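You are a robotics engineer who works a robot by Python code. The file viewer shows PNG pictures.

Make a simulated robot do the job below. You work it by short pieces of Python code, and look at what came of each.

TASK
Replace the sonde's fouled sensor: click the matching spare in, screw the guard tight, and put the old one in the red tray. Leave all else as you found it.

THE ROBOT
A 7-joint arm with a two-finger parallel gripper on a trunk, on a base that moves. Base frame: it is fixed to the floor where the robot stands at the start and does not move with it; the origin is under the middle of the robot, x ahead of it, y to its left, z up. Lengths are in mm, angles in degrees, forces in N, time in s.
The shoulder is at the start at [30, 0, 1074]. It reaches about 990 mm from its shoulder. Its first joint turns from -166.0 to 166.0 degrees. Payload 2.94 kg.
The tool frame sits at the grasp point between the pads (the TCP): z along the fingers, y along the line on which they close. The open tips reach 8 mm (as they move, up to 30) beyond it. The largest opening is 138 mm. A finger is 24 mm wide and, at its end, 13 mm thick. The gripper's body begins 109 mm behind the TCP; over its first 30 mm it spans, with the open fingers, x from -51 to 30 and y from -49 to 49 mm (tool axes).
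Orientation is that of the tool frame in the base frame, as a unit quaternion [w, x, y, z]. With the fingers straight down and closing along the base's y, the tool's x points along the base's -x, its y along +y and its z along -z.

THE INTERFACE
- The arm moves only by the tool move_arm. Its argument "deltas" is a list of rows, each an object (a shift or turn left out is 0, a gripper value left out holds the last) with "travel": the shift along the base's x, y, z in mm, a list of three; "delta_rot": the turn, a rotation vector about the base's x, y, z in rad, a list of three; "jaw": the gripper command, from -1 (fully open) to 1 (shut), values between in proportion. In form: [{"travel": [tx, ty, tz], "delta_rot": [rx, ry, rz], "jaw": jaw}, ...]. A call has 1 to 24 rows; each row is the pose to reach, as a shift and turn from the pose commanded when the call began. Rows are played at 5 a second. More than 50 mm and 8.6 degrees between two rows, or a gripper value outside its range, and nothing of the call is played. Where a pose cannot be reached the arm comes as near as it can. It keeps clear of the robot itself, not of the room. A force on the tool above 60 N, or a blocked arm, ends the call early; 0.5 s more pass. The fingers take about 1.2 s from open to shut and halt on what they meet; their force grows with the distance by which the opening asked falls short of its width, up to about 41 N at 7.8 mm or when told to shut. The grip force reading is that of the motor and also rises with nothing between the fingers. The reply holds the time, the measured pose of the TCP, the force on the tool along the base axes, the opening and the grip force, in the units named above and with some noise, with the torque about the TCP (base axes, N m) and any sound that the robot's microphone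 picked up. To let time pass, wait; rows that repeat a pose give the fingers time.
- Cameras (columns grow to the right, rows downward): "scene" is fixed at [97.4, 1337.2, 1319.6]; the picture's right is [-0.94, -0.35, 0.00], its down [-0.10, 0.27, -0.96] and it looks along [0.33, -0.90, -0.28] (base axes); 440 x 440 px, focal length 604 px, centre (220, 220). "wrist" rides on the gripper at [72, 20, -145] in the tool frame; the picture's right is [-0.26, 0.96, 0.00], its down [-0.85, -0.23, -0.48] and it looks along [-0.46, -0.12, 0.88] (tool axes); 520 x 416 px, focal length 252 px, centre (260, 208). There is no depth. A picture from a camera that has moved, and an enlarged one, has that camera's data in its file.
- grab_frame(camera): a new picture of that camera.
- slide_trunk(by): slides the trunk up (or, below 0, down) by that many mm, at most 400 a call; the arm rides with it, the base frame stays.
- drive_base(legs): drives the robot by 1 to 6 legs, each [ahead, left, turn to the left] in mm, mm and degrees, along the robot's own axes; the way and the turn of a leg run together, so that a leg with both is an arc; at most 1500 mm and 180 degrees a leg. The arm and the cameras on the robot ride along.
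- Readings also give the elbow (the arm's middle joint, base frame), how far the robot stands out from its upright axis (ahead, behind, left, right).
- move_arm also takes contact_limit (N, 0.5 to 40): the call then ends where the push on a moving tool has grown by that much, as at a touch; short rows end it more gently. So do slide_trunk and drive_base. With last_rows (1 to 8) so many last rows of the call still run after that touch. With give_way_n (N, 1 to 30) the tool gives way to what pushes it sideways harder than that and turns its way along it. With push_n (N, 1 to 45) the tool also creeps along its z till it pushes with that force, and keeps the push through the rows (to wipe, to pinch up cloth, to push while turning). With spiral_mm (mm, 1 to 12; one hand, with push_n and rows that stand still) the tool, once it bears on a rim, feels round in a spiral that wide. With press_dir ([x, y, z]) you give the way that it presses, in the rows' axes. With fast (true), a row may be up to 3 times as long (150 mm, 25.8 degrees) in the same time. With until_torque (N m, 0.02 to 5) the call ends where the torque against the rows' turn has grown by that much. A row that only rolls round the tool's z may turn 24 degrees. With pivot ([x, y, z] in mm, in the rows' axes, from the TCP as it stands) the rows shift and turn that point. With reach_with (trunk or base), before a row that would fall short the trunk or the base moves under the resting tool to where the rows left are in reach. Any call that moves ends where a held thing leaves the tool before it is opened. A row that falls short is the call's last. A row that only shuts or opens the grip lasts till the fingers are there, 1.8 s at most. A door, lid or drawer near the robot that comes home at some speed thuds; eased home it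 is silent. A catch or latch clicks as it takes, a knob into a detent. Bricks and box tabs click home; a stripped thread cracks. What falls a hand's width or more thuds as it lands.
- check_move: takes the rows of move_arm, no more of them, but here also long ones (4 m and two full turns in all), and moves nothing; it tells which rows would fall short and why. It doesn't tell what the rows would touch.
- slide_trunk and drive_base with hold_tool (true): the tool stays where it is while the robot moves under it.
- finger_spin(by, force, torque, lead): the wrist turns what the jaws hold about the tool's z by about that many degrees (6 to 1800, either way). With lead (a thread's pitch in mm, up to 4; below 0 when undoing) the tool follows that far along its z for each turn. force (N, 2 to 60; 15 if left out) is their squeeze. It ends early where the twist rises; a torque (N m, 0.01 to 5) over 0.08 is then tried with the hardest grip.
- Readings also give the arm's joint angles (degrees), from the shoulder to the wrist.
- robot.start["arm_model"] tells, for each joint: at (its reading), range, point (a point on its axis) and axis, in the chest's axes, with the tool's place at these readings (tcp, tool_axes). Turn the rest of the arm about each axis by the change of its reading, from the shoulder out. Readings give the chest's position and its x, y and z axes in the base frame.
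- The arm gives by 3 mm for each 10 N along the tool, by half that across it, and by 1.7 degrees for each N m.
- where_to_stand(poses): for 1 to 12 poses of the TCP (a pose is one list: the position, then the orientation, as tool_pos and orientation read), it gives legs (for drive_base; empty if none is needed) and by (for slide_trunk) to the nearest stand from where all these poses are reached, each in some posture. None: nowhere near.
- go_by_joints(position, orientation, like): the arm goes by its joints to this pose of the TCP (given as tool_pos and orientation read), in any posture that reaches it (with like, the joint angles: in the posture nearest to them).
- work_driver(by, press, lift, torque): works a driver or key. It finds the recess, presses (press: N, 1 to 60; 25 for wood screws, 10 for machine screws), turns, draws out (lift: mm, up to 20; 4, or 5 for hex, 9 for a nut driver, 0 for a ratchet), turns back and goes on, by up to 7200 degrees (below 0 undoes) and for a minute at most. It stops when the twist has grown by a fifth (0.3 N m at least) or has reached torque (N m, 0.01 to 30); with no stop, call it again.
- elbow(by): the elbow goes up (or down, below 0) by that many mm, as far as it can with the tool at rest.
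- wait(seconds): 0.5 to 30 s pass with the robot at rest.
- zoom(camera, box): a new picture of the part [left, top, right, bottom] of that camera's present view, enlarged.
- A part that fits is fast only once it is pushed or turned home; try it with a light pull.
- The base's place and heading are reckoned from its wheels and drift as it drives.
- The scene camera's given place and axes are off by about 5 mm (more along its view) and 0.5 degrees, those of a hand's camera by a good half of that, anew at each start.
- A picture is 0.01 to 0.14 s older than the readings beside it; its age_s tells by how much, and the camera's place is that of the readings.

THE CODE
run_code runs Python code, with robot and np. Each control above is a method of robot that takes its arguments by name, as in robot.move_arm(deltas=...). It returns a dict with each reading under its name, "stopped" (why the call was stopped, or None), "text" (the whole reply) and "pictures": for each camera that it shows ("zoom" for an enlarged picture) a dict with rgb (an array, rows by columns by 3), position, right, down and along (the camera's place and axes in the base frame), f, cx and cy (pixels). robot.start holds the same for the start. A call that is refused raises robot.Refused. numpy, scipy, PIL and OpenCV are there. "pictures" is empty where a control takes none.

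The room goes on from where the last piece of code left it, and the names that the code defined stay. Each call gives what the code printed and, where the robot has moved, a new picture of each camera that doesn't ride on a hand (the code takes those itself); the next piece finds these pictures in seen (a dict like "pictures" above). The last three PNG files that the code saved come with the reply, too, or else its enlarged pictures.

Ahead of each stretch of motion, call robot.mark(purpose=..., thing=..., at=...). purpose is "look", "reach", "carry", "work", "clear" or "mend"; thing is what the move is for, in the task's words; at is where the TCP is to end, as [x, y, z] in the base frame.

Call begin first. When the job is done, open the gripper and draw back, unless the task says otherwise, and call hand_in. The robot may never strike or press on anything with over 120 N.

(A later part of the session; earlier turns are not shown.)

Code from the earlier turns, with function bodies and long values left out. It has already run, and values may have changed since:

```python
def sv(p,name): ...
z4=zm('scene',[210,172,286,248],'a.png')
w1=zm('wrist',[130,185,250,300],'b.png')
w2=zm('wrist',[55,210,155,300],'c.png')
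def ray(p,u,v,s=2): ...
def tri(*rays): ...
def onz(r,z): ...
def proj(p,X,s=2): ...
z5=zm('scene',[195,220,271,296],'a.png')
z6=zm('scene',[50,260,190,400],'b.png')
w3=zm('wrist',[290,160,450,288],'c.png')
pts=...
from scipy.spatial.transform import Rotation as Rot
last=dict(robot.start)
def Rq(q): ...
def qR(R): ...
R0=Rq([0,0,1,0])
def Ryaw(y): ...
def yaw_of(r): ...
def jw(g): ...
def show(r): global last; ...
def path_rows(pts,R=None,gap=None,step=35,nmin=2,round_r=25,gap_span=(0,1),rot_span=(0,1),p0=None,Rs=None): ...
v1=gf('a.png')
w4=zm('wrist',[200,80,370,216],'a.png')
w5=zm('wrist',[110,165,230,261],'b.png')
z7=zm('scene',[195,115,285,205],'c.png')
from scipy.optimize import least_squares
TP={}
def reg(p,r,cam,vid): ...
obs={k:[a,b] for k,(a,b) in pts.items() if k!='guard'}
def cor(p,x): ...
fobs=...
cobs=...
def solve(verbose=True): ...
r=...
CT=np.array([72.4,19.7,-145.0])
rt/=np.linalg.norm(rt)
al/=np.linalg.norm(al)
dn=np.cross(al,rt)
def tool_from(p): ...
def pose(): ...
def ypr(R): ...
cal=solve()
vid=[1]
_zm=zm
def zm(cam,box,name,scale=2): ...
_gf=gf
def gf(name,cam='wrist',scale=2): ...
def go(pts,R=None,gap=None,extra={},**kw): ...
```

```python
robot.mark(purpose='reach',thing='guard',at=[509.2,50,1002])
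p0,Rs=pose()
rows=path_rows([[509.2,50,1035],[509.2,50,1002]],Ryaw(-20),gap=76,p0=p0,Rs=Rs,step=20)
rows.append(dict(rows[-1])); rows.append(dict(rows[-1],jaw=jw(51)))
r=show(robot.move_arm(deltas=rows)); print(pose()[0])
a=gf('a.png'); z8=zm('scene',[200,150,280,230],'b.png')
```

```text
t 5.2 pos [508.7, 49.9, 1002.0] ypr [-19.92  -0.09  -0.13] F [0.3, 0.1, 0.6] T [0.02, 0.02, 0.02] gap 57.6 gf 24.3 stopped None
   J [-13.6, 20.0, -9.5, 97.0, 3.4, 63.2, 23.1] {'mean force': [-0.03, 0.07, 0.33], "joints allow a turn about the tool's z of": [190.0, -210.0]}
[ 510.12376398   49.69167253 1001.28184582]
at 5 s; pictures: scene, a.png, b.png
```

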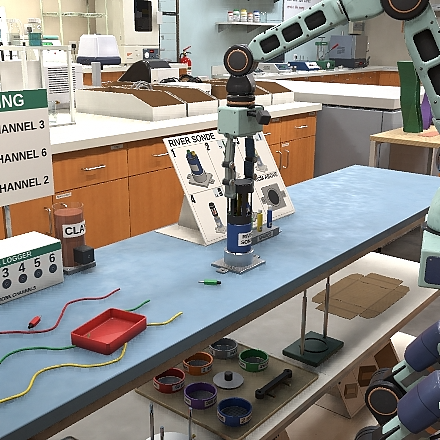

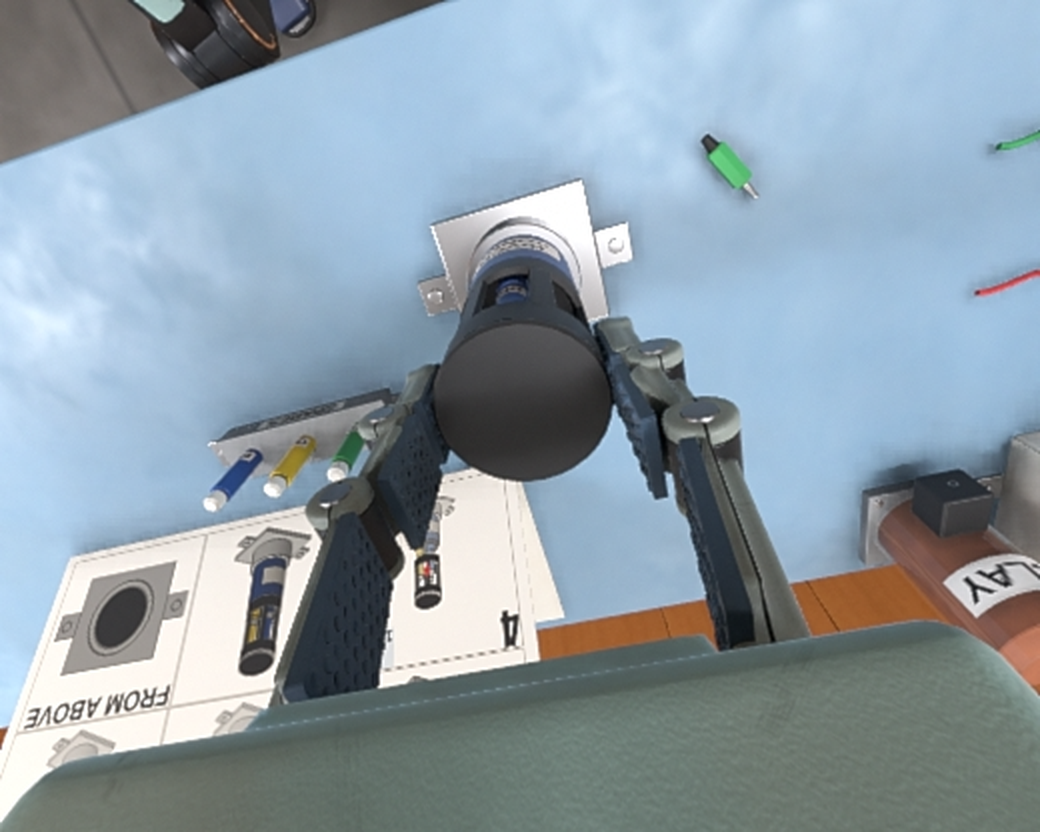

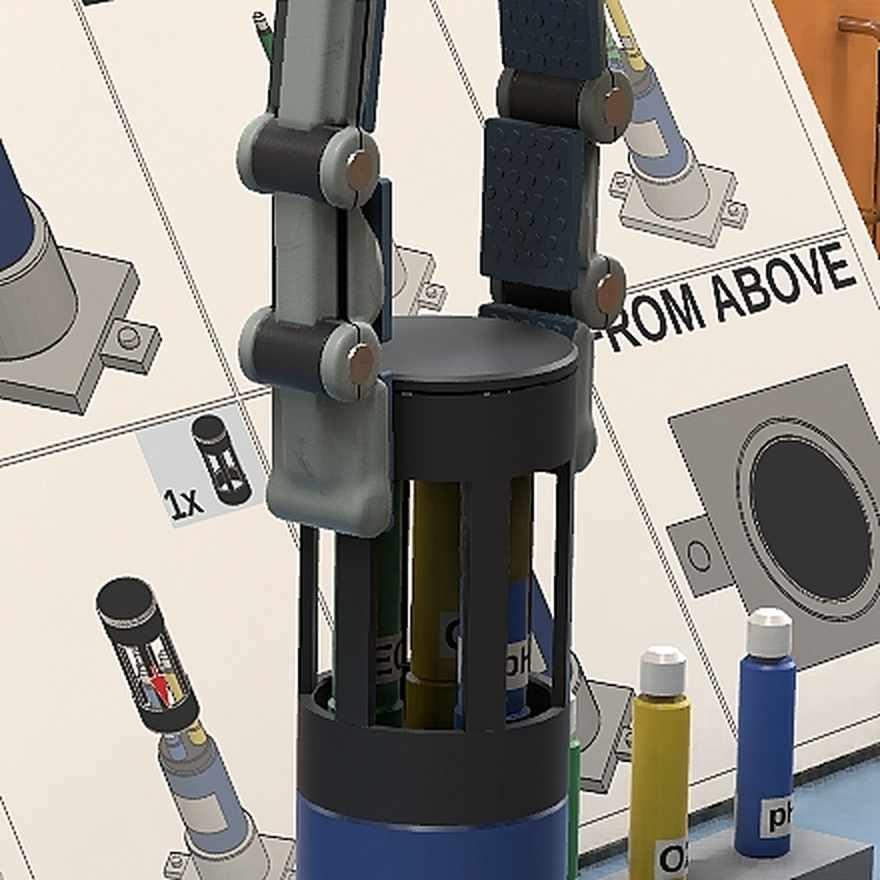

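```python
w6=zm('wrist',[95,185,205,273],'a.png')
w7=zm('wrist',[165,85,365,245],'b.png')
robot.mark(purpose='work',thing='guard',at=[509.2,50,1010])
r=show(robot.finger_spin(by=-1080,force=25,torque=2.0,lead=-3))
print(r['text'])
z9=zm('scene',[200,150,290,240],'c.png')
```

```text
t 41.7 pos [507.2, 51.1, 1014.3] ypr [ 1.5997e+02  1.4000e-01 -7.9000e-01] F [-0.5, 0.2, 0.1] T [0.01, 0.02, 0.03] gap 57.6 gf 40.4 stopped it has come off its thread and is still held
   J [14.8, 20.8, 26.8, 95.8, -10.8, 66.2, -145.1] {'fingers rolled': -1080.0, 'strokes': 7}
t: 41.7
tool_pos: [507.2, 51.1, 1014.3]
orientation: [0.007, 0.985, -0.174, 0.0]
force: [-0.5, 0.2, 0.1]
ft_torque: [0.01, 0.02, 0.03]
finger_gap: 57.6
grasp_force: 40.4
joint angles: [14.8, 20.8, 26.8, 95.8, -10.8, 66.2, -145.1]
elbow: [185.5, -28.8, 1402.0]
trunk travel left (down, up): [-294.0, 160.0]
robot x, y, heading: [-0.5, -0.7, -0.1]
stands out: [594.0, 283.0, 283.0, 283.0]
chest position: [0.2, 0.1, 1073.8]
chest axes: [[1.0, 0.0, 0.0], [0.0, 1.0, 0.0], [0.0, 0.0, 1.0]]
fingers rolled: -1080.0
strokes: 7
stopped: it has come off its thread and is still held
at 42 s; pictures: scene, a.png, b.png, c.png
```

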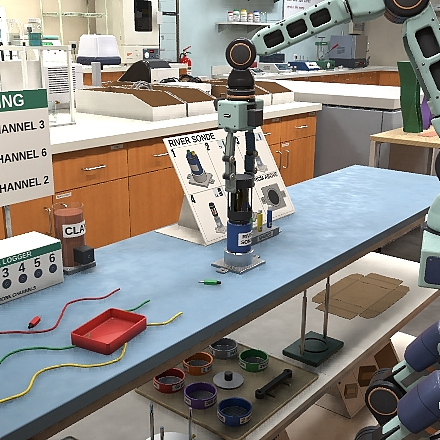

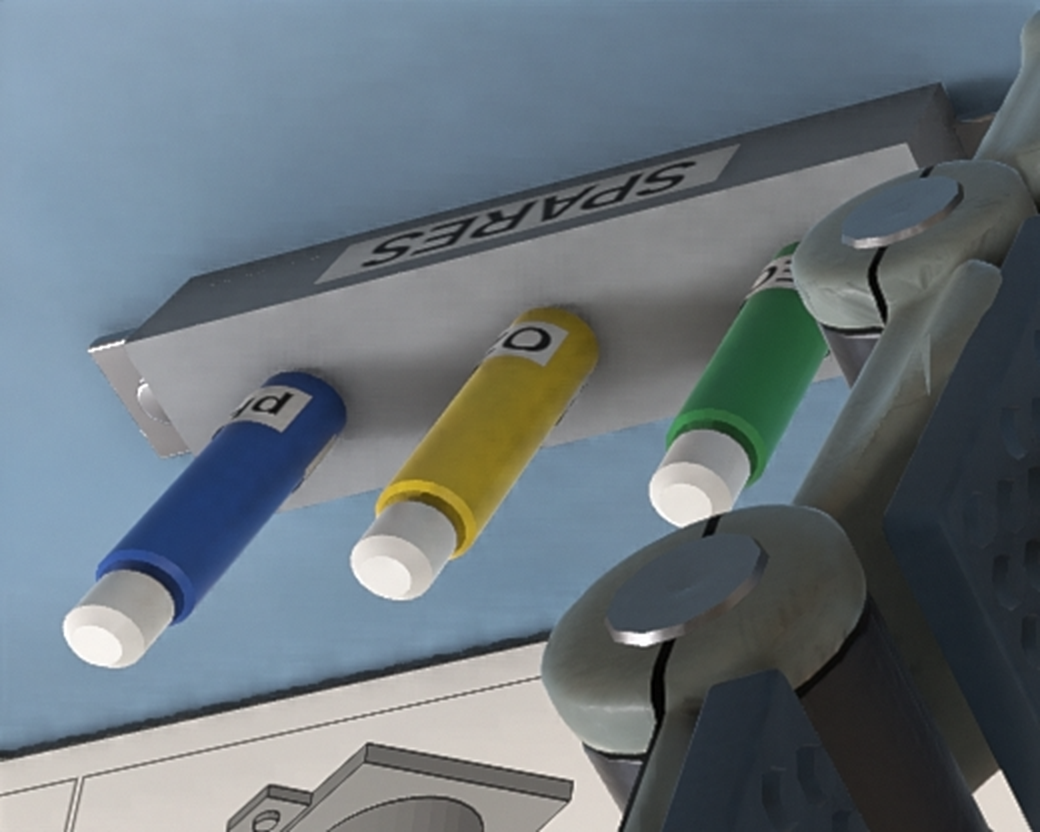

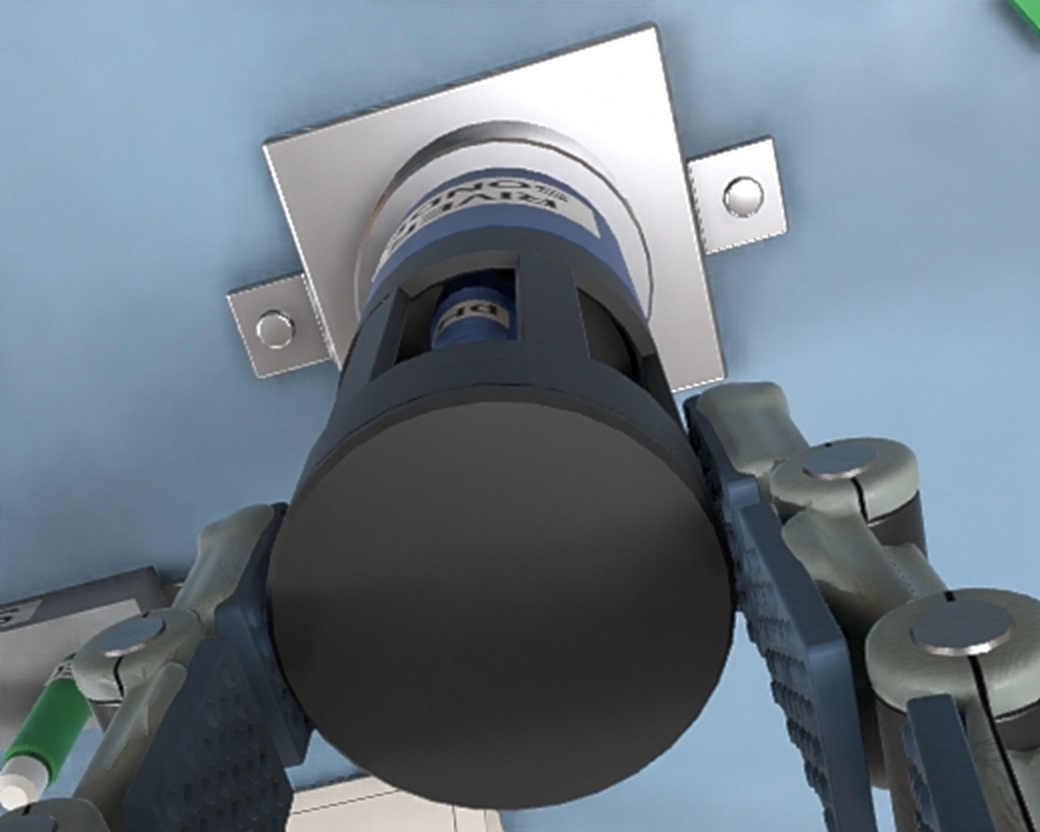

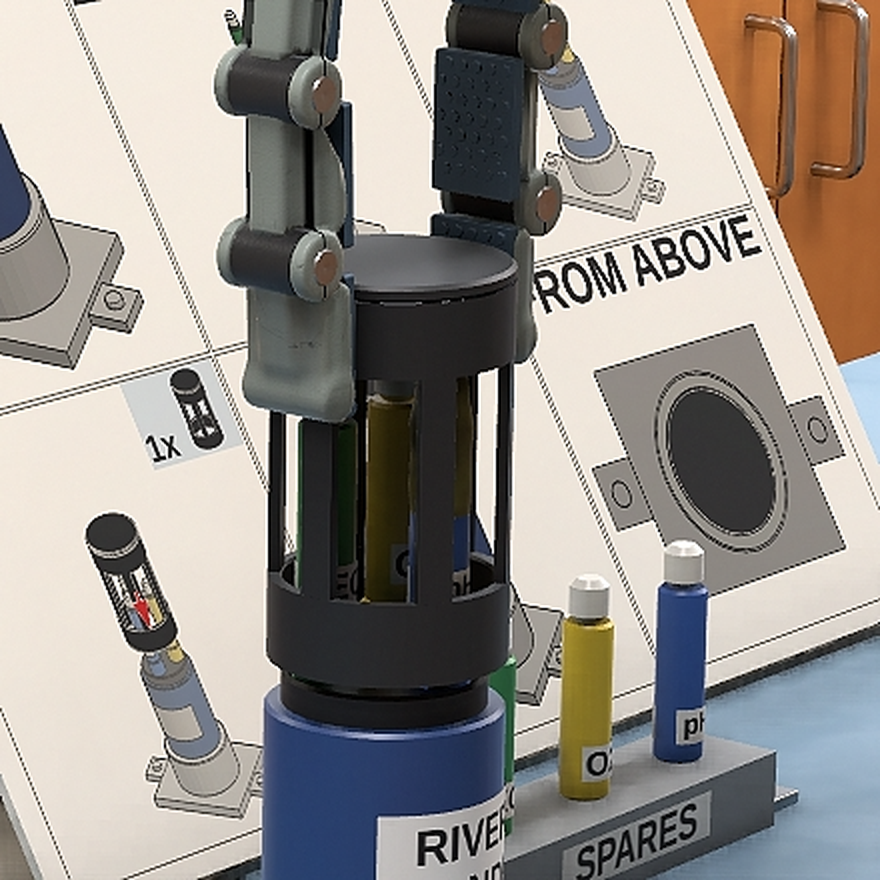

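```python
v2=gf('a.png'); w8=zm('wrist',[165,75,365,235],'b.png')
print(pose()[0],ypr(pose()[1]))
q=cor(v1,cal)
for uv in [(0,193),(545,0),(510,427),(120,516),(556,572),(545,582),(760,540)]: print(uv,onz(ray(q,*uv),802))
```

```text
[ 508.34497617   50.17765028 1014.11319655] [ 1.6016e+02  1.3000e-01 -7.2000e-01]
(0, 193) [ 250.5 -242.3  802. ]
(545, 0) [390.4 153.  802. ]
(510, 427) [631.9 -47.5 802. ]
(120, 516) [ 486.6 -441.7  802. ]
(556, 572) [ 811.7 -113.6  802. ]
(545, 582) [ 817.5 -132.1  802. ]
(760, 540) [896.3  89.6 802. ]
at 42 s; pictures: a.png, b.png
```

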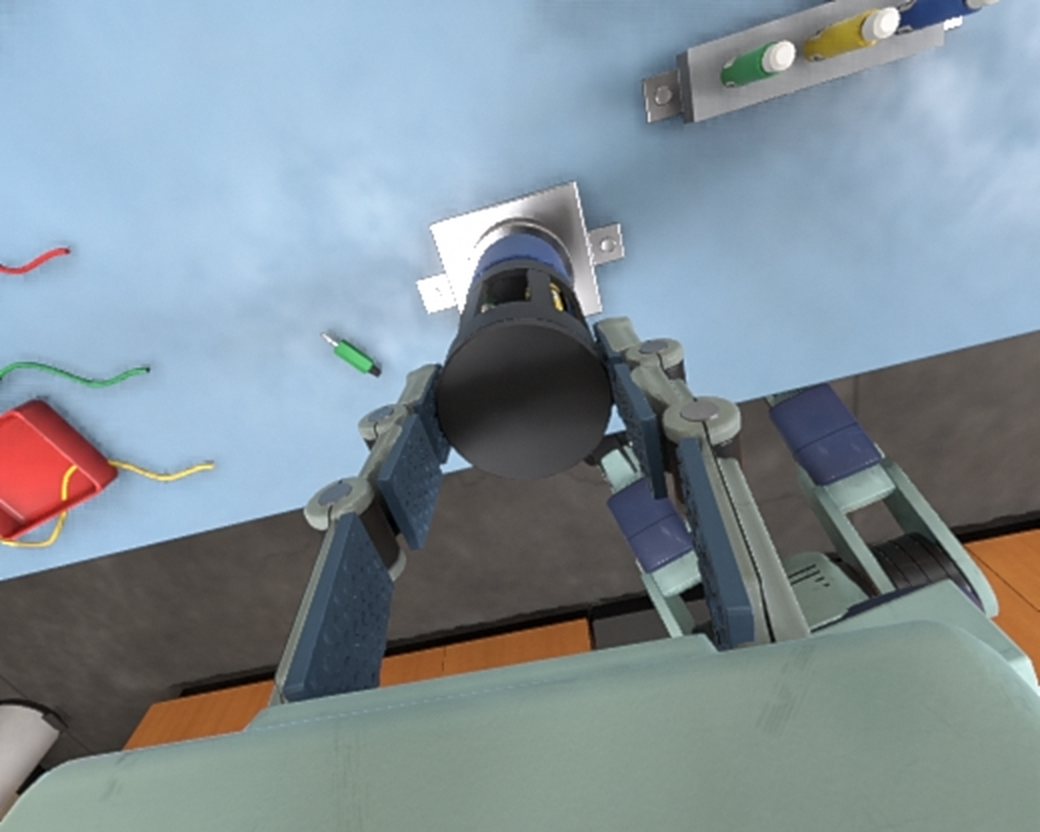

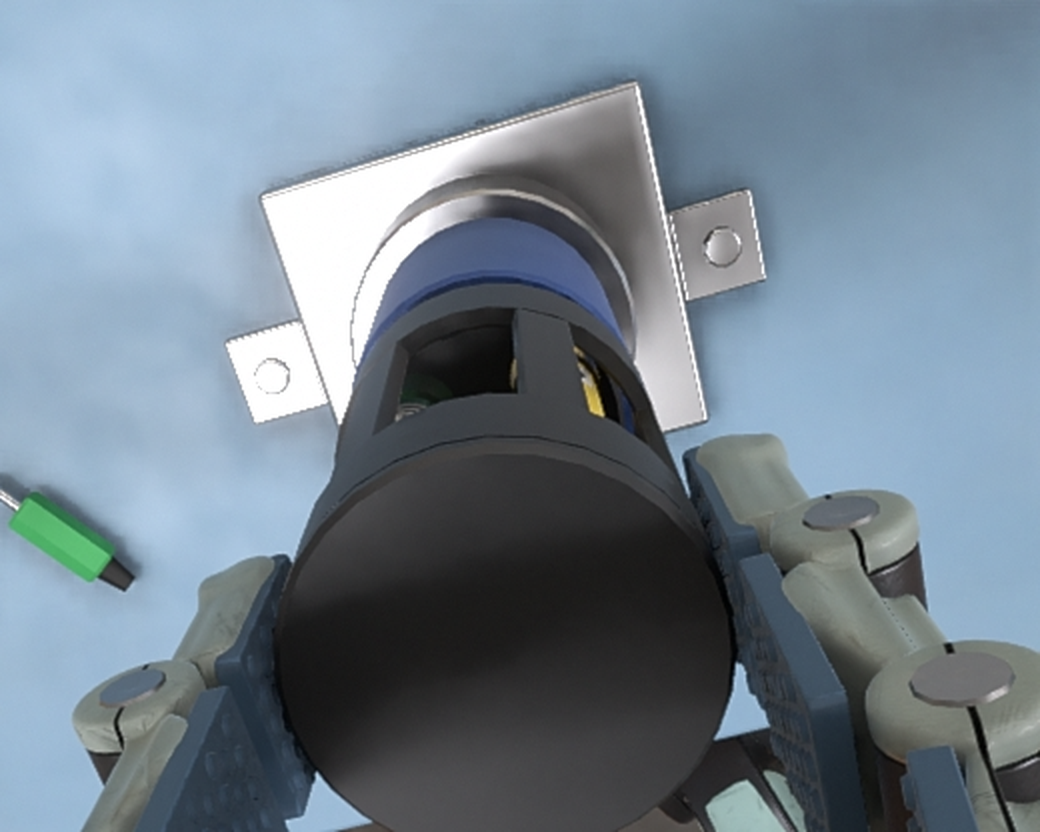

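```python
obs['plate near-left(top)'].append((w7,655,25))
obs['plate near-right']+= [(w7,264,146),(w8,706,421)]
obs['plate far-left']+= [(w7,724,378),(w8,262,197)]
obs['bolt']+= [(w7,743,197),(w8,271,376)]
obs['bolt2']=[(w4,138,363),(w7,274,329),(w8,722,247),(z5,683,406)]
obs['plug back'].append((w8,131,583))
obs['plug tip'].append((v2,323,334))
obs['grn end'].append((v2,149,370)); obs['red end'].append((v2,68,250)); obs['yel end'].append((v2,213,466))
obs['blue'].append((w6,98,642)); obs['yellow']+=[(w6,386,575),(v2,888,20)]
obs['green']=[(w6,686,502),(v2,782,55)]
obs['rack c'].append((w6,127,344))
obs['rack foot']=[(w5,795,128),(w6,940,83)]
obs['rack foot2']=[(w5,191,290),(w6,191,277),(w2,332,180),(z4,802,722)]
cobs+=[(w7,u,v) for u,v in [(270,600),(733,600),(510,808),(500,386),(340,745),(672,735)]]
cal=solve()
S=cal[14:16]
q=cor(z4,cal)
def zfront(p,u,v,c,r):
    o,d=ray(cor(p,cal),u,v); 
    oc=o[:2]-c; A=d[:2]@d[:2]; B=2*oc@d[:2]; C=oc@oc-r*r; D=max(B*B-4*A*C,0)
    t=(-B-np.sqrt(D))/(2*A); return (o+t*d).round(1)
print('guard bottom',zfront(z4,340,613,S,29),'top',zfront(z4,347,146,S,28))
print('now guard bottom',zfront(z9,388,683,S,29),'top',zfront(z9,394,288,S,28),'neck top',zfront(z9,386,702,S,25))
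print('plate foot',onz(ray(cor(z5,cal),529,633),800),onz(ray(cor(z5,cal),529,601),808))
```

```text
cost 26.847905437134283 185
scene [-10.7   2.6   0.9] [ 0.23  0.46 -0.26] wrist [-0.4 -0.6 -0.2] [ 0.27  0.42 -0.26] pad [11.7 22. ]
guard [ 508.8   50.2 1002.7   28.8] [0.4 0.4 2.8 0.2]
plate near-left(top) [483.6 110.9 806.3]
plate near-right [451.5  18.2 805.9]
plate far-left [566.7  81.7 806.1]
bolt [529.4 108.6 806.3]
plug tip [554.8 195.2 804.4]
plug back [505.6 182.2 804.5]
yel end [524.1 352.  805.6]
grn end [609.4 322.6 805.1]
red end [694.7 292.9 805.1]
tray c1 [564.9 425.8 822.9]
tray c2 [643.5 417.2 823.2]
blue [ 502.5 -196.3  883.3]
yellow [ 517.6 -154.   883.1]
rack c [ 478.5 -212.8  820.8]
bolt2 [488.6  -8.5 806.1]
green [ 532.3 -111.3  883. ]
rack foot [523.  -84.2 799.3]
rack foot2 [ 478.3 -213.5  798.7]
guard bottom [499.7  77.8 907.9] top [ 500.1   76.9 1002.9]
now guard bottom [499.2  77.6 920.2] top [ 499.6   76.7 1014.8] neck top [500.8  73.9 914.3]
plate foot [483.7 111.  800. ] [482.9 114.  808. ]
at 42 s; pictures: none, as the robot has not moved
```

```python
G=np.array([635,140.])
robot.mark(purpose='carry',thing='guard',at=[635,140,894])
p0,Rs=pose()
rows=path_rows([[508.8,50.1,1125],[635,140,1125],[635,140,903]],Ryaw(70),p0=p0,Rs=Rs,step=25,round_r=22,rot_span=(0.25,0.92))
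print(len(rows),robot.check_move(deltas=rows)['text'])
r=show(robot.move_arm(deltas=rows))
print(pose()[0],ypr(pose()[1]))
z10=zm('scene',[205,170,281,246],'a.png'); z11=zm('scene',[140,205,230,295],'b.png'); v3=gf('c.png')
```

```text
24 every row is in reach
t 47.0 pos [633.7, 139.4, 903.8] ypr [70.05  0.   -0.  ] F [-0.6, 0.0, 0.3] T [-0.01, -0.01, 0.0] gap 57.6 gf 40.2 stopped None
   J [-7.5, 47.7, 10.0, 67.5, -8.2, 65.5, -52.3] {"joints allow a turn about the tool's z of": [250.0, -140.0]}
[634.66873157 140.35204132 904.83601476] [ 7.007e+01  5.000e-02 -1.200e-01]
at 47 s; pictures: scene, a.png, b.png, c.png
```

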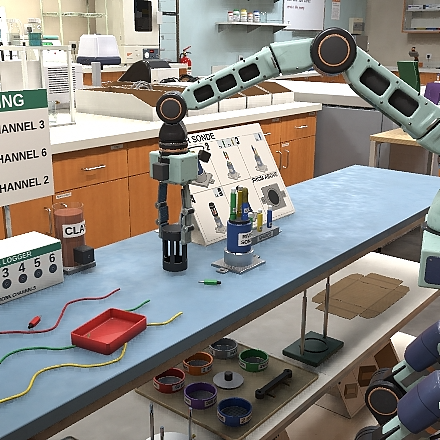

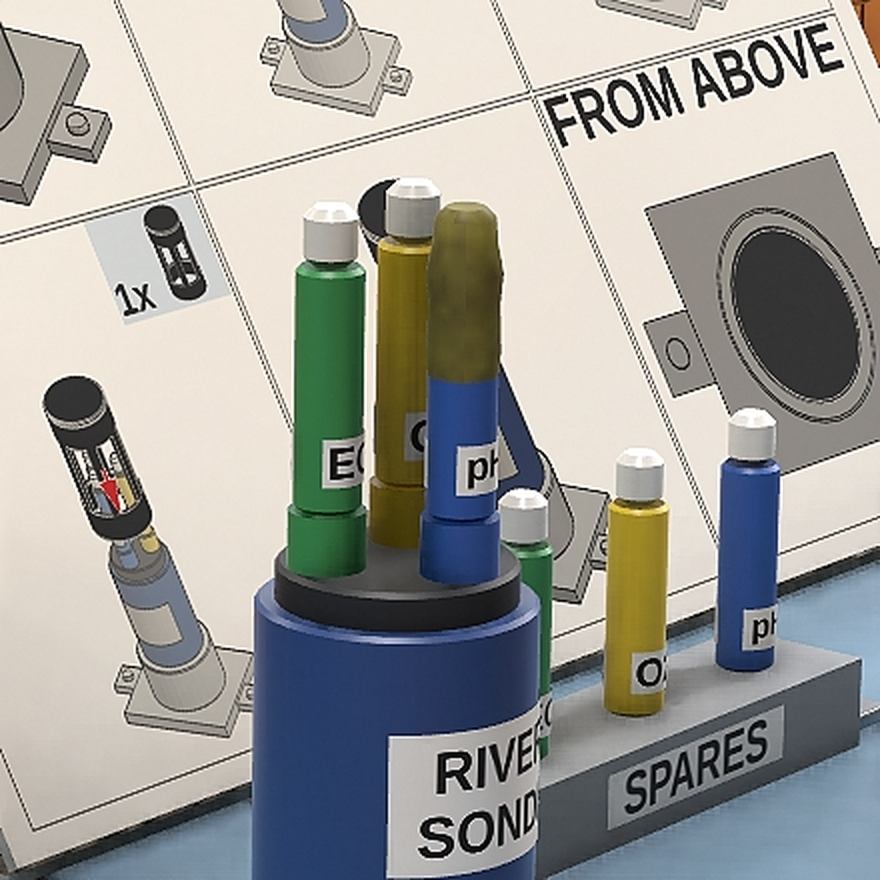

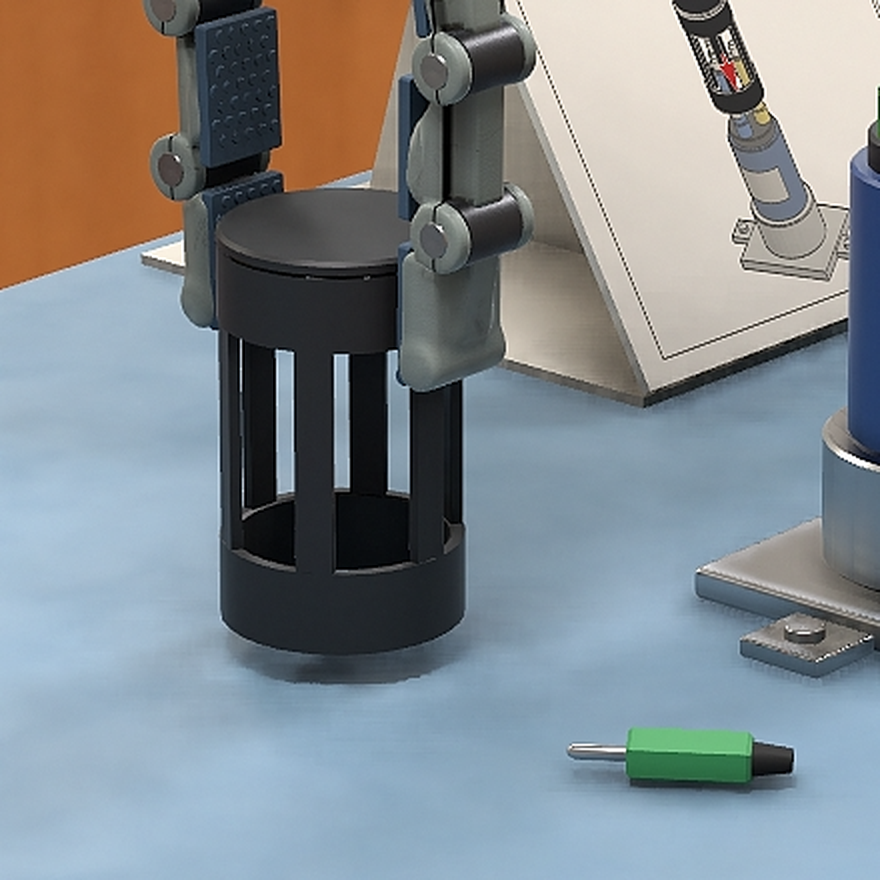

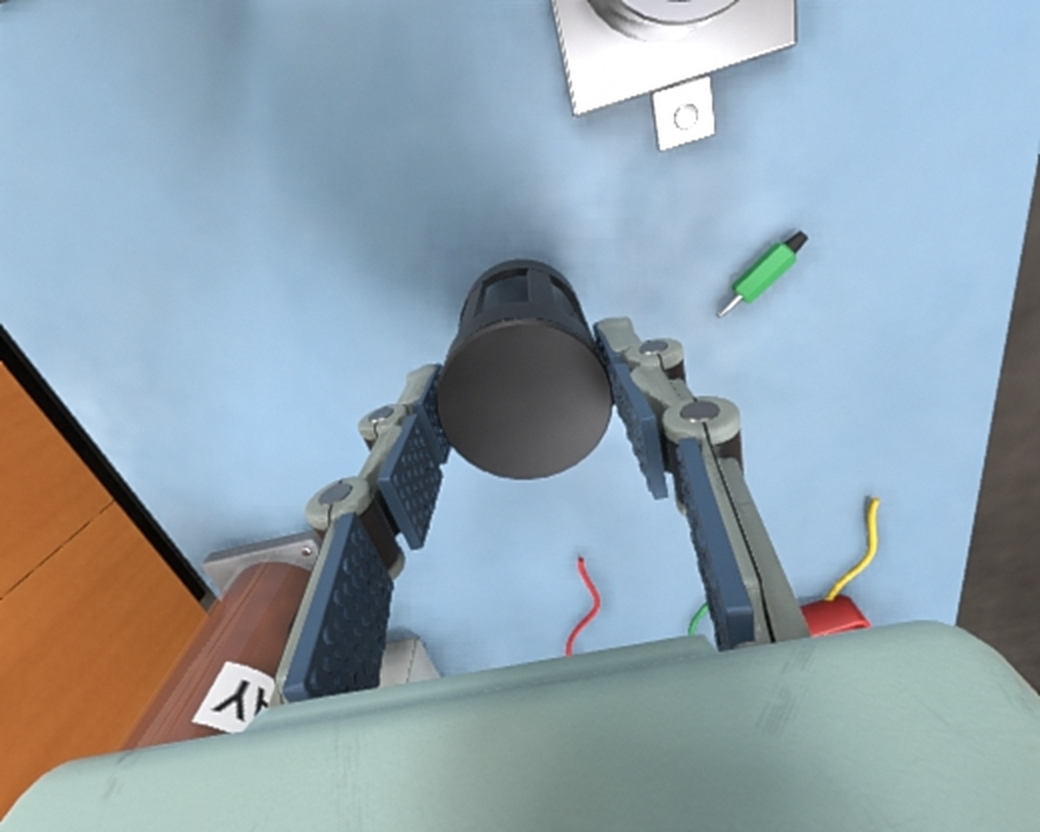

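```python
rows=[{'travel':[0,0,-d]} for d in (4,7,9,10.5,12,13.5,15,16.5)]
r=show(robot.move_arm(deltas=rows,contact_limit=3))
pG,RG=pose(); print(pG,ypr(RG))
z12=zm('scene',[140,205,216,281],'b.png')
```

```text
t 48.6 pos [634.5, 140.5, 895.4] ypr [7.005e+01 1.600e-01 3.000e-02] F [0.5, -0.1, 0.0] T [0.01, 0.03, 0.02] gap 57.6 gf 39.6 stopped stopped in row 5: the force on the tool changed by as much as was asked; the commanded pose now lies on the row's line, as far along as the tool got
   J [-7.6, 48.6, 10.0, 67.4, -8.3, 64.8, -52.2] {"joints allow a turn about the tool's z of": [250.0, -140.0], 'stopped in row 5': "the force on the tool changed by as much as was asked; the commanded pose now lies on the row's line, as far along as the tool got"}
[636.87344193 141.67381339 895.92828278] [70.09  0.08  0.08]
at 49 s; pictures: scene, b.png
```

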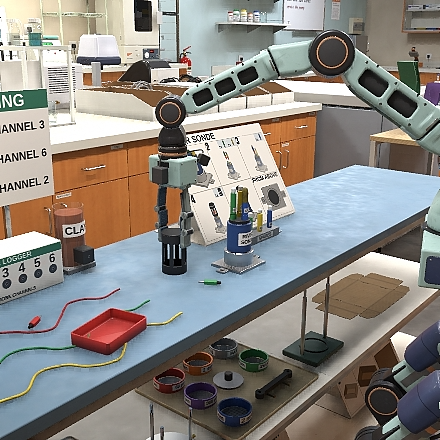

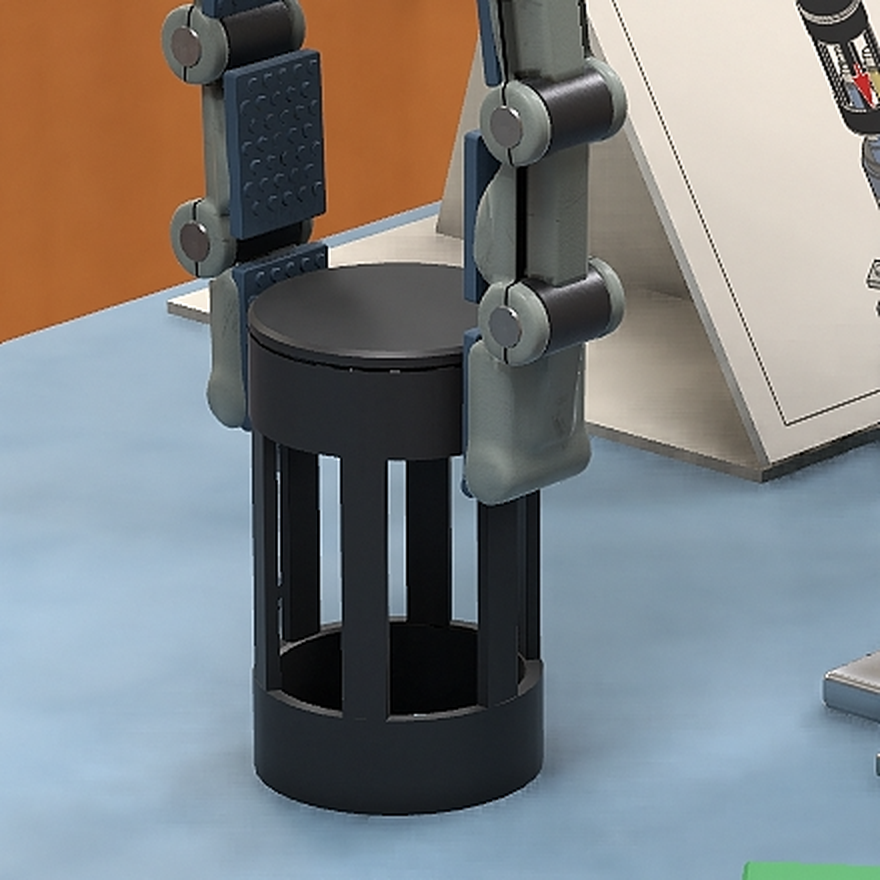

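```python
G=np.array([635.0,140.5,895.5])
# running estimate of the commanded pose
est={'p':G.copy(),'w':np.array([4.,4.,2.]),'R':Ryaw(70.05)}
def meas():
    p,R=pose(); return (p+np.array(last['tool_pos']))/2, Rot.concatenate([R,Rq(last['orientation'])]).mean()
def play(rows,free=True,**extra):
    r=show(robot.move_arm(deltas=rows,**extra)); m,Rm=meas()
    if r['stopped'] is None and not any(k in extra for k in ('push_n','give_way_n')):
        est['p']=est['p']+np.array(rows[-1].get('travel',[0,0,0])); est['R']=Rot.from_rotvec(rows[-1].get('delta_rot',[0,0,0]))*est['R']
        if free:
            w=np.minimum(est['w'],6); est['p']=(est['p']*w+2*m)/(w+2); est['w']=w+2
    else:
        est['p']=m; est['w']=np.array([2.,2,2]); est['R']=Rm
    print('   meas',m.round(2),ypr(Rm),'est',est['p'].round(2),ypr(est['R']))
    return r
def rows_to(pts,R=None,gap=None,**kw): return path_rows(pts,R,gap,p0=est['p'],Rs=est['R'],**kw)
robot.mark(purpose='clear',thing='guard',at=[635,140.5,895.5])
r=play([{'jaw':jw(76)}])
robot.mark(purpose='reach',thing='fouled sensor',at=[493,55.8,979])
rows=rows_to([[635,140.5,965],[590,115,1045],[493,55.8,1050],[493,55.8,1032]],Ryaw(-19.5),gap=36,gap_span=(0.3,1),rot_span=(0.17,0.95),step=30)
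print(len(rows))
r=play(rows)
v4=gf('a.png'); w9=zm('wrist',[205,115,325,211],'b.png'); z13=zm('scene',[205,155,281,231],'c.png')
```

```text
t 49.3 pos [634.4, 140.5, 895.3] ypr [7.005e+01 1.600e-01 3.000e-02] F [-0.8, 0.2, 0.4] T [0.0, 0.0, -0.01] gap 76.6 gf 0.1 stopped None
   J [-7.6, 48.6, 10.0, 67.4, -8.3, 64.8, -52.2] {'mean force': [-0.25, 0.01, -0.13], "joints allow a turn about the tool's z of": [250.0, -140.0]}
   meas [635.63 141.09 895.56] [7.007e+01 1.200e-01 6.000e-02] est [635.21 140.7  895.53] [70.05  0.   -0.  ]
20
t 53.7 pos [492.3, 56.0, 1032.7] ypr [-19.34   0.11   0.02] F [0.3, 0.3, -0.3] T [-0.02, 0.04, 0.0] gap 36.5 gf 0.1 stopped None
   J [-12.3, 16.1, -6.7, 97.2, 2.1, 67.0, 24.4] {"joints allow a turn about the tool's z of": [200.0, -210.0]}
   meas [ 493.44   55.48 1032.07] [-19.27   0.14   0.  ] est [ 493.11   55.72 1032.02] [-19.5   0.   -0. ]
at 54 s; pictures: scene, a.png, b.png, c.png
```

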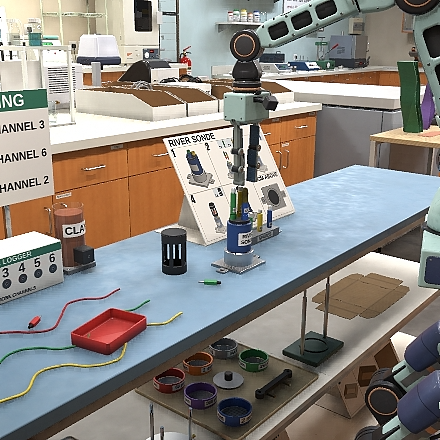

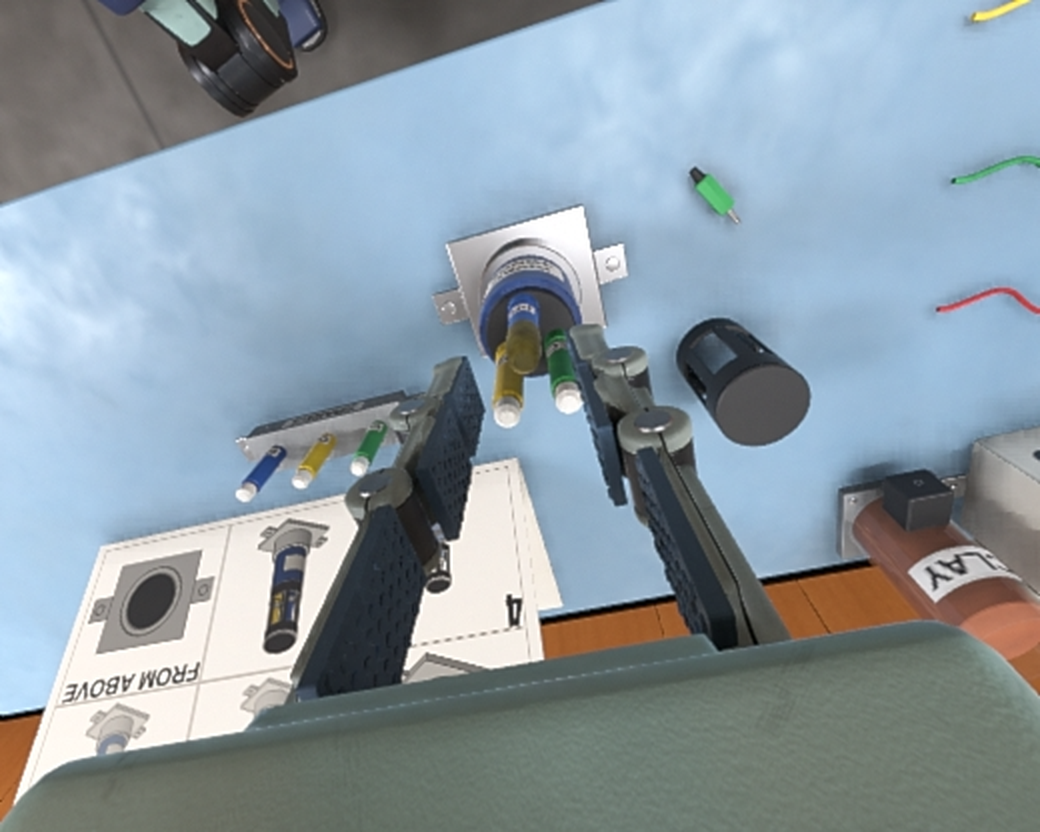

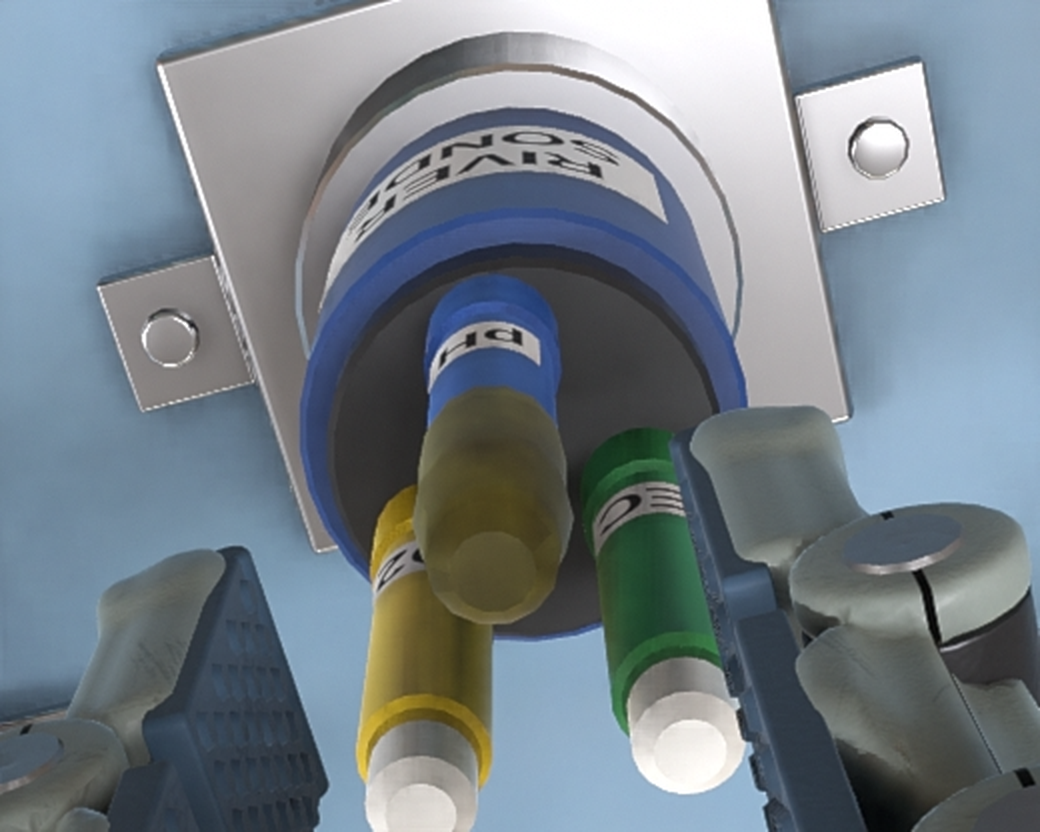

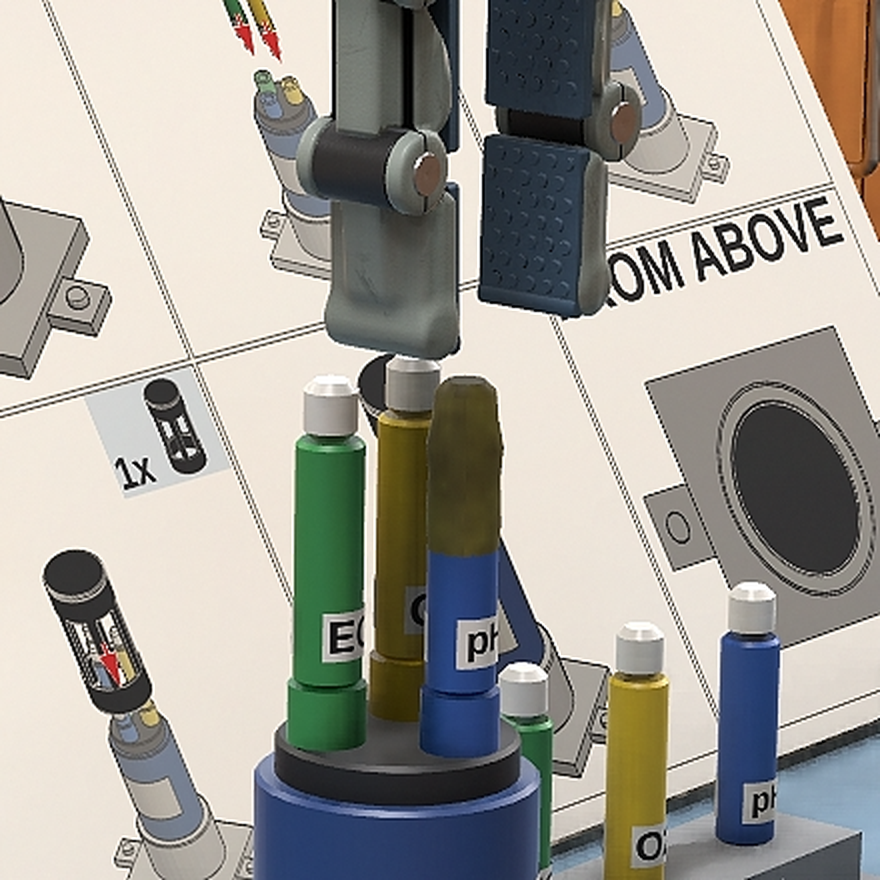

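```python
obs['plate near-right']+=[(w9,160,62)]; obs['plate far-left']+=[(w9,849,417),(v3,575,115)]; obs['bolt']+=[(w9,878,149),(v3,686,116)]; obs['bolt2']+=[(w9,168,340)]
obs['plate near-left(top)']+=[(v3,795,43),(v4,583,206)]
obs['plate far-right']=[(w8,636,84),(w9,315,551)]
obs['plug tip']+=[(v3,718,317),(v4,738,222)]
obs['blue']+=[(v4,243,495)]; obs['yellow']+=[(v4,299,482)]; obs['green']+=[(v4,358,469)]
obs['old']=[(w9,494,571),(z13,465,380)]
obs['ec']=[(w9,690,749),(z13,331,379)]
obs['o2']=[(w9,421,813),(z10,413,182)]
fobs+=[(w9,672,436,1,1,36.5),(w9,241,548,1,-1,36.5),(w9,328,785,-1,-1,36.5),(z13,479,299,-1,-1,36.5),(z13,570,318,1,-1,36.5)]
PRI={}
def gk(p): return tuple(TP[p['vid']][0].round(1))
PRI[gk(w1)]=([339.9,267.1,1164.9],Ryaw(0)); PRI[gk(w4)]=([509.1,53.7,1064.3],Ryaw(-19.93)); PRI[gk(w7)]=([509.3,50.0,1001.7],Ryaw(-19.95))
PRI[gk(v3)]=([635,140.5,904.3],Ryaw(70.05)); PRI[gk(w9)]=(est['p'].copy(),Ryaw(-19.35))
PRI[gk(w8)]=([507.8,50.6,1014.2],TP[w8['vid']][1])
def camw(p,x,t,R):
    q=dict(p); dR=R*Rot.from_rotvec(x[9:12]); M=dR.as_matrix()
    q['position']=t+R.apply(CT+x[6:9]); q['right']=M@rt; q['down']=M@dn; q['along']=M@al
    return q
def solve2(verbose=True):
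    global cal,LM,GP,TIP
    keys=list(obs); gs=list(PRI); gaps=sorted({f[5] for f in fobs})
    X0=np.array([tri(*[ray(cor(o[0],cal),*o[1:]) for o in obs[k]])[0] for k in keys])
    n1=13+len(gaps); n2=n1+6*len(gs)
    def poses(x): return {g:(np.array(PRI[g][0])+x[n1+6*i:n1+6*i+3],Rot.from_rotvec(x[n1+6*i+3:n1+6*i+6])*PRI[g][1]) for i,g in enumerate(gs)}
    def res(x):
        r=[x[0:3]/6,x[3:6]/np.radians(.5),x[6:9]/3,x[9:12]/np.radians(.3),[(x[12]-11.7)/1]]
        r.append(x[n1:n2]/np.tile([.5,.5,.5]+[np.radians(.1)]*3,len(gs)))
        PS=poses(x); C={}
        def cam(p):
            if id(p) not in C: C[id(p)]=cor(p,x) if p['cam']=='s' else camw(p,x,*PS[gk(p)])
            return C[id(p)]
        for k,P in zip(keys,x[n2:].reshape(-1,3)):
            for p,u,v in obs[k]:
                q=cam(p); d=(P-q['position'])@q['along']
                r.append((proj(q,P)-[u,v])/np.hypot(1.2,0.3*2*p['f']/d))
        for p,u,v,sx,sy,g in fobs:
            t,R=PS[gk(p)]; P=t+R.apply([sx*x[12],sy*g/2,x[13+gaps.index(g)]]); q=cam(p); d=(P-q['position'])@q['along']
            r.append((proj(q,P)-[u,v])/np.hypot(2,0.5*2*p['f']/d))
        return np.concatenate(r)
    x0=np.r_[cal[:12],11.7,[25]*len(gaps),np.zeros(n2-n1),X0.ravel()]
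    xs=np.r_[[1,1,1,.001,.001,.001]*2,np.ones(n1-12),[1,1,1,.001,.001,.001]*len(gs),np.ones(X0.size)]
    s=least_squares(res,x0,x_scale=xs,loss='soft_l1',max_nfev=25); x=s.x
    cal=x[:12].copy(); LM=dict(zip(keys,x[n2:].reshape(-1,3))); GP=poses(x); TIP=dict(zip(gaps,x[13:n1]))
    if verbose:
        print('cost',s.cost,len(s.fun)); print('scene',x[:3].round(1),np.degrees(x[3:6]).round(2),'wrist',x[6:9].round(1),np.degrees(x[9:12]).round(2),'pad',x[12].round(1),TIP)
        for k in LM: print(k,LM[k].round(1))
        print('axis',((LM['bolt']+LM['bolt2'])/2).round(1),((LM['old']+LM['ec']+LM['o2'])/3).round(1))
def cc(p):
    if p['cam']=='s': return cor(p,cal)
    g=gk(p)
    return camw(p,cal,*(GP[g] if g in GP else (np.array(PRI[g][0]),PRI[g][1]) if g in PRI else TP[p['vid']]))
solve2()
```

```text
cost 39.310184421958155 247
scene [-3.7  3.2 -0.1] [ 0.26  0.37 -0.59] wrist [-0.1  0.1 -0. ] [0.3  0.33 0.02] pad 11.7 {36.5: np.float64(29.784745774391297), 100: np.float64(22.08109631405045)}
plate near-left(top) [483.7 111.6 806.5]
plate near-right [451.1  19.3 806. ]
plate far-left [566.6  82.  806.4]
bolt [529.4 109.1 806.5]
plug tip [555.  195.5 804.8]
plug back [505.9 182.7 804.8]
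yel end [525.4 352.4 806.2]
grn end [610.4 322.4 805.6]
red end [695.5 292.3 805.8]
tray c1 [566.7 425.8 823.6]
tray c2 [644.9 416.9 824. ]
blue [ 500.8 -195.6  883.1]
yellow [ 516.1 -153.6  883. ]
rack c [ 476.9 -211.9  820.7]
bolt2 [488.   -7.8 806.2]
green [ 531.  -110.9  883.1]
rack foot [521.2 -81.7 803.2]
rack foot2 [ 476.6 -212.6  798.5]
plate far-right [533.6 -10.  807.6]
old [493.8  56.2 990.8]
ec [520.   61.2 989.8]
o2 [511.2  35.8 989.6]
axis [508.7  50.6 806.4] [508.3  51.  990.1]
at 54 s; pictures: none, as the robot has not moved
```

```python
rows=rows_to([[492.9,56.2,1015],[492.9,56.2,980]],step=16)
rows+= [dict(rows[-1]),dict(rows[-1],jaw=1)]
r=play(rows); PRI[tuple(pose()[0].round(1))]=(est['p'].copy(),Ryaw(-19.35))
w10=zm('wrist',[195,115,335,227],'b.png'); z14=zm('scene',[205,160,281,236],'c.png')
```

```text
t 56.0 pos [492.8, 55.5, 980.1] ypr [-19.34   0.11   0.02] F [-0.4, 0.1, -0.3] T [0.0, 0.01, -0.03] gap 14.2 gf 40.6 stopped None
   J [-12.1, 19.0, -6.4, 102.2, 2.5, 59.1, 24.1] {'mean force': [-0.04, 0.26, -0.09], "joints allow a turn about the tool's z of": [200.0, -210.0]}
   meas [492.66  55.42 979.73] [-19.26   0.15   0.04] est [492.84  56.   979.93] [-19.5   0.   -0. ]
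at 56 s; pictures: scene, b.png, c.png
```

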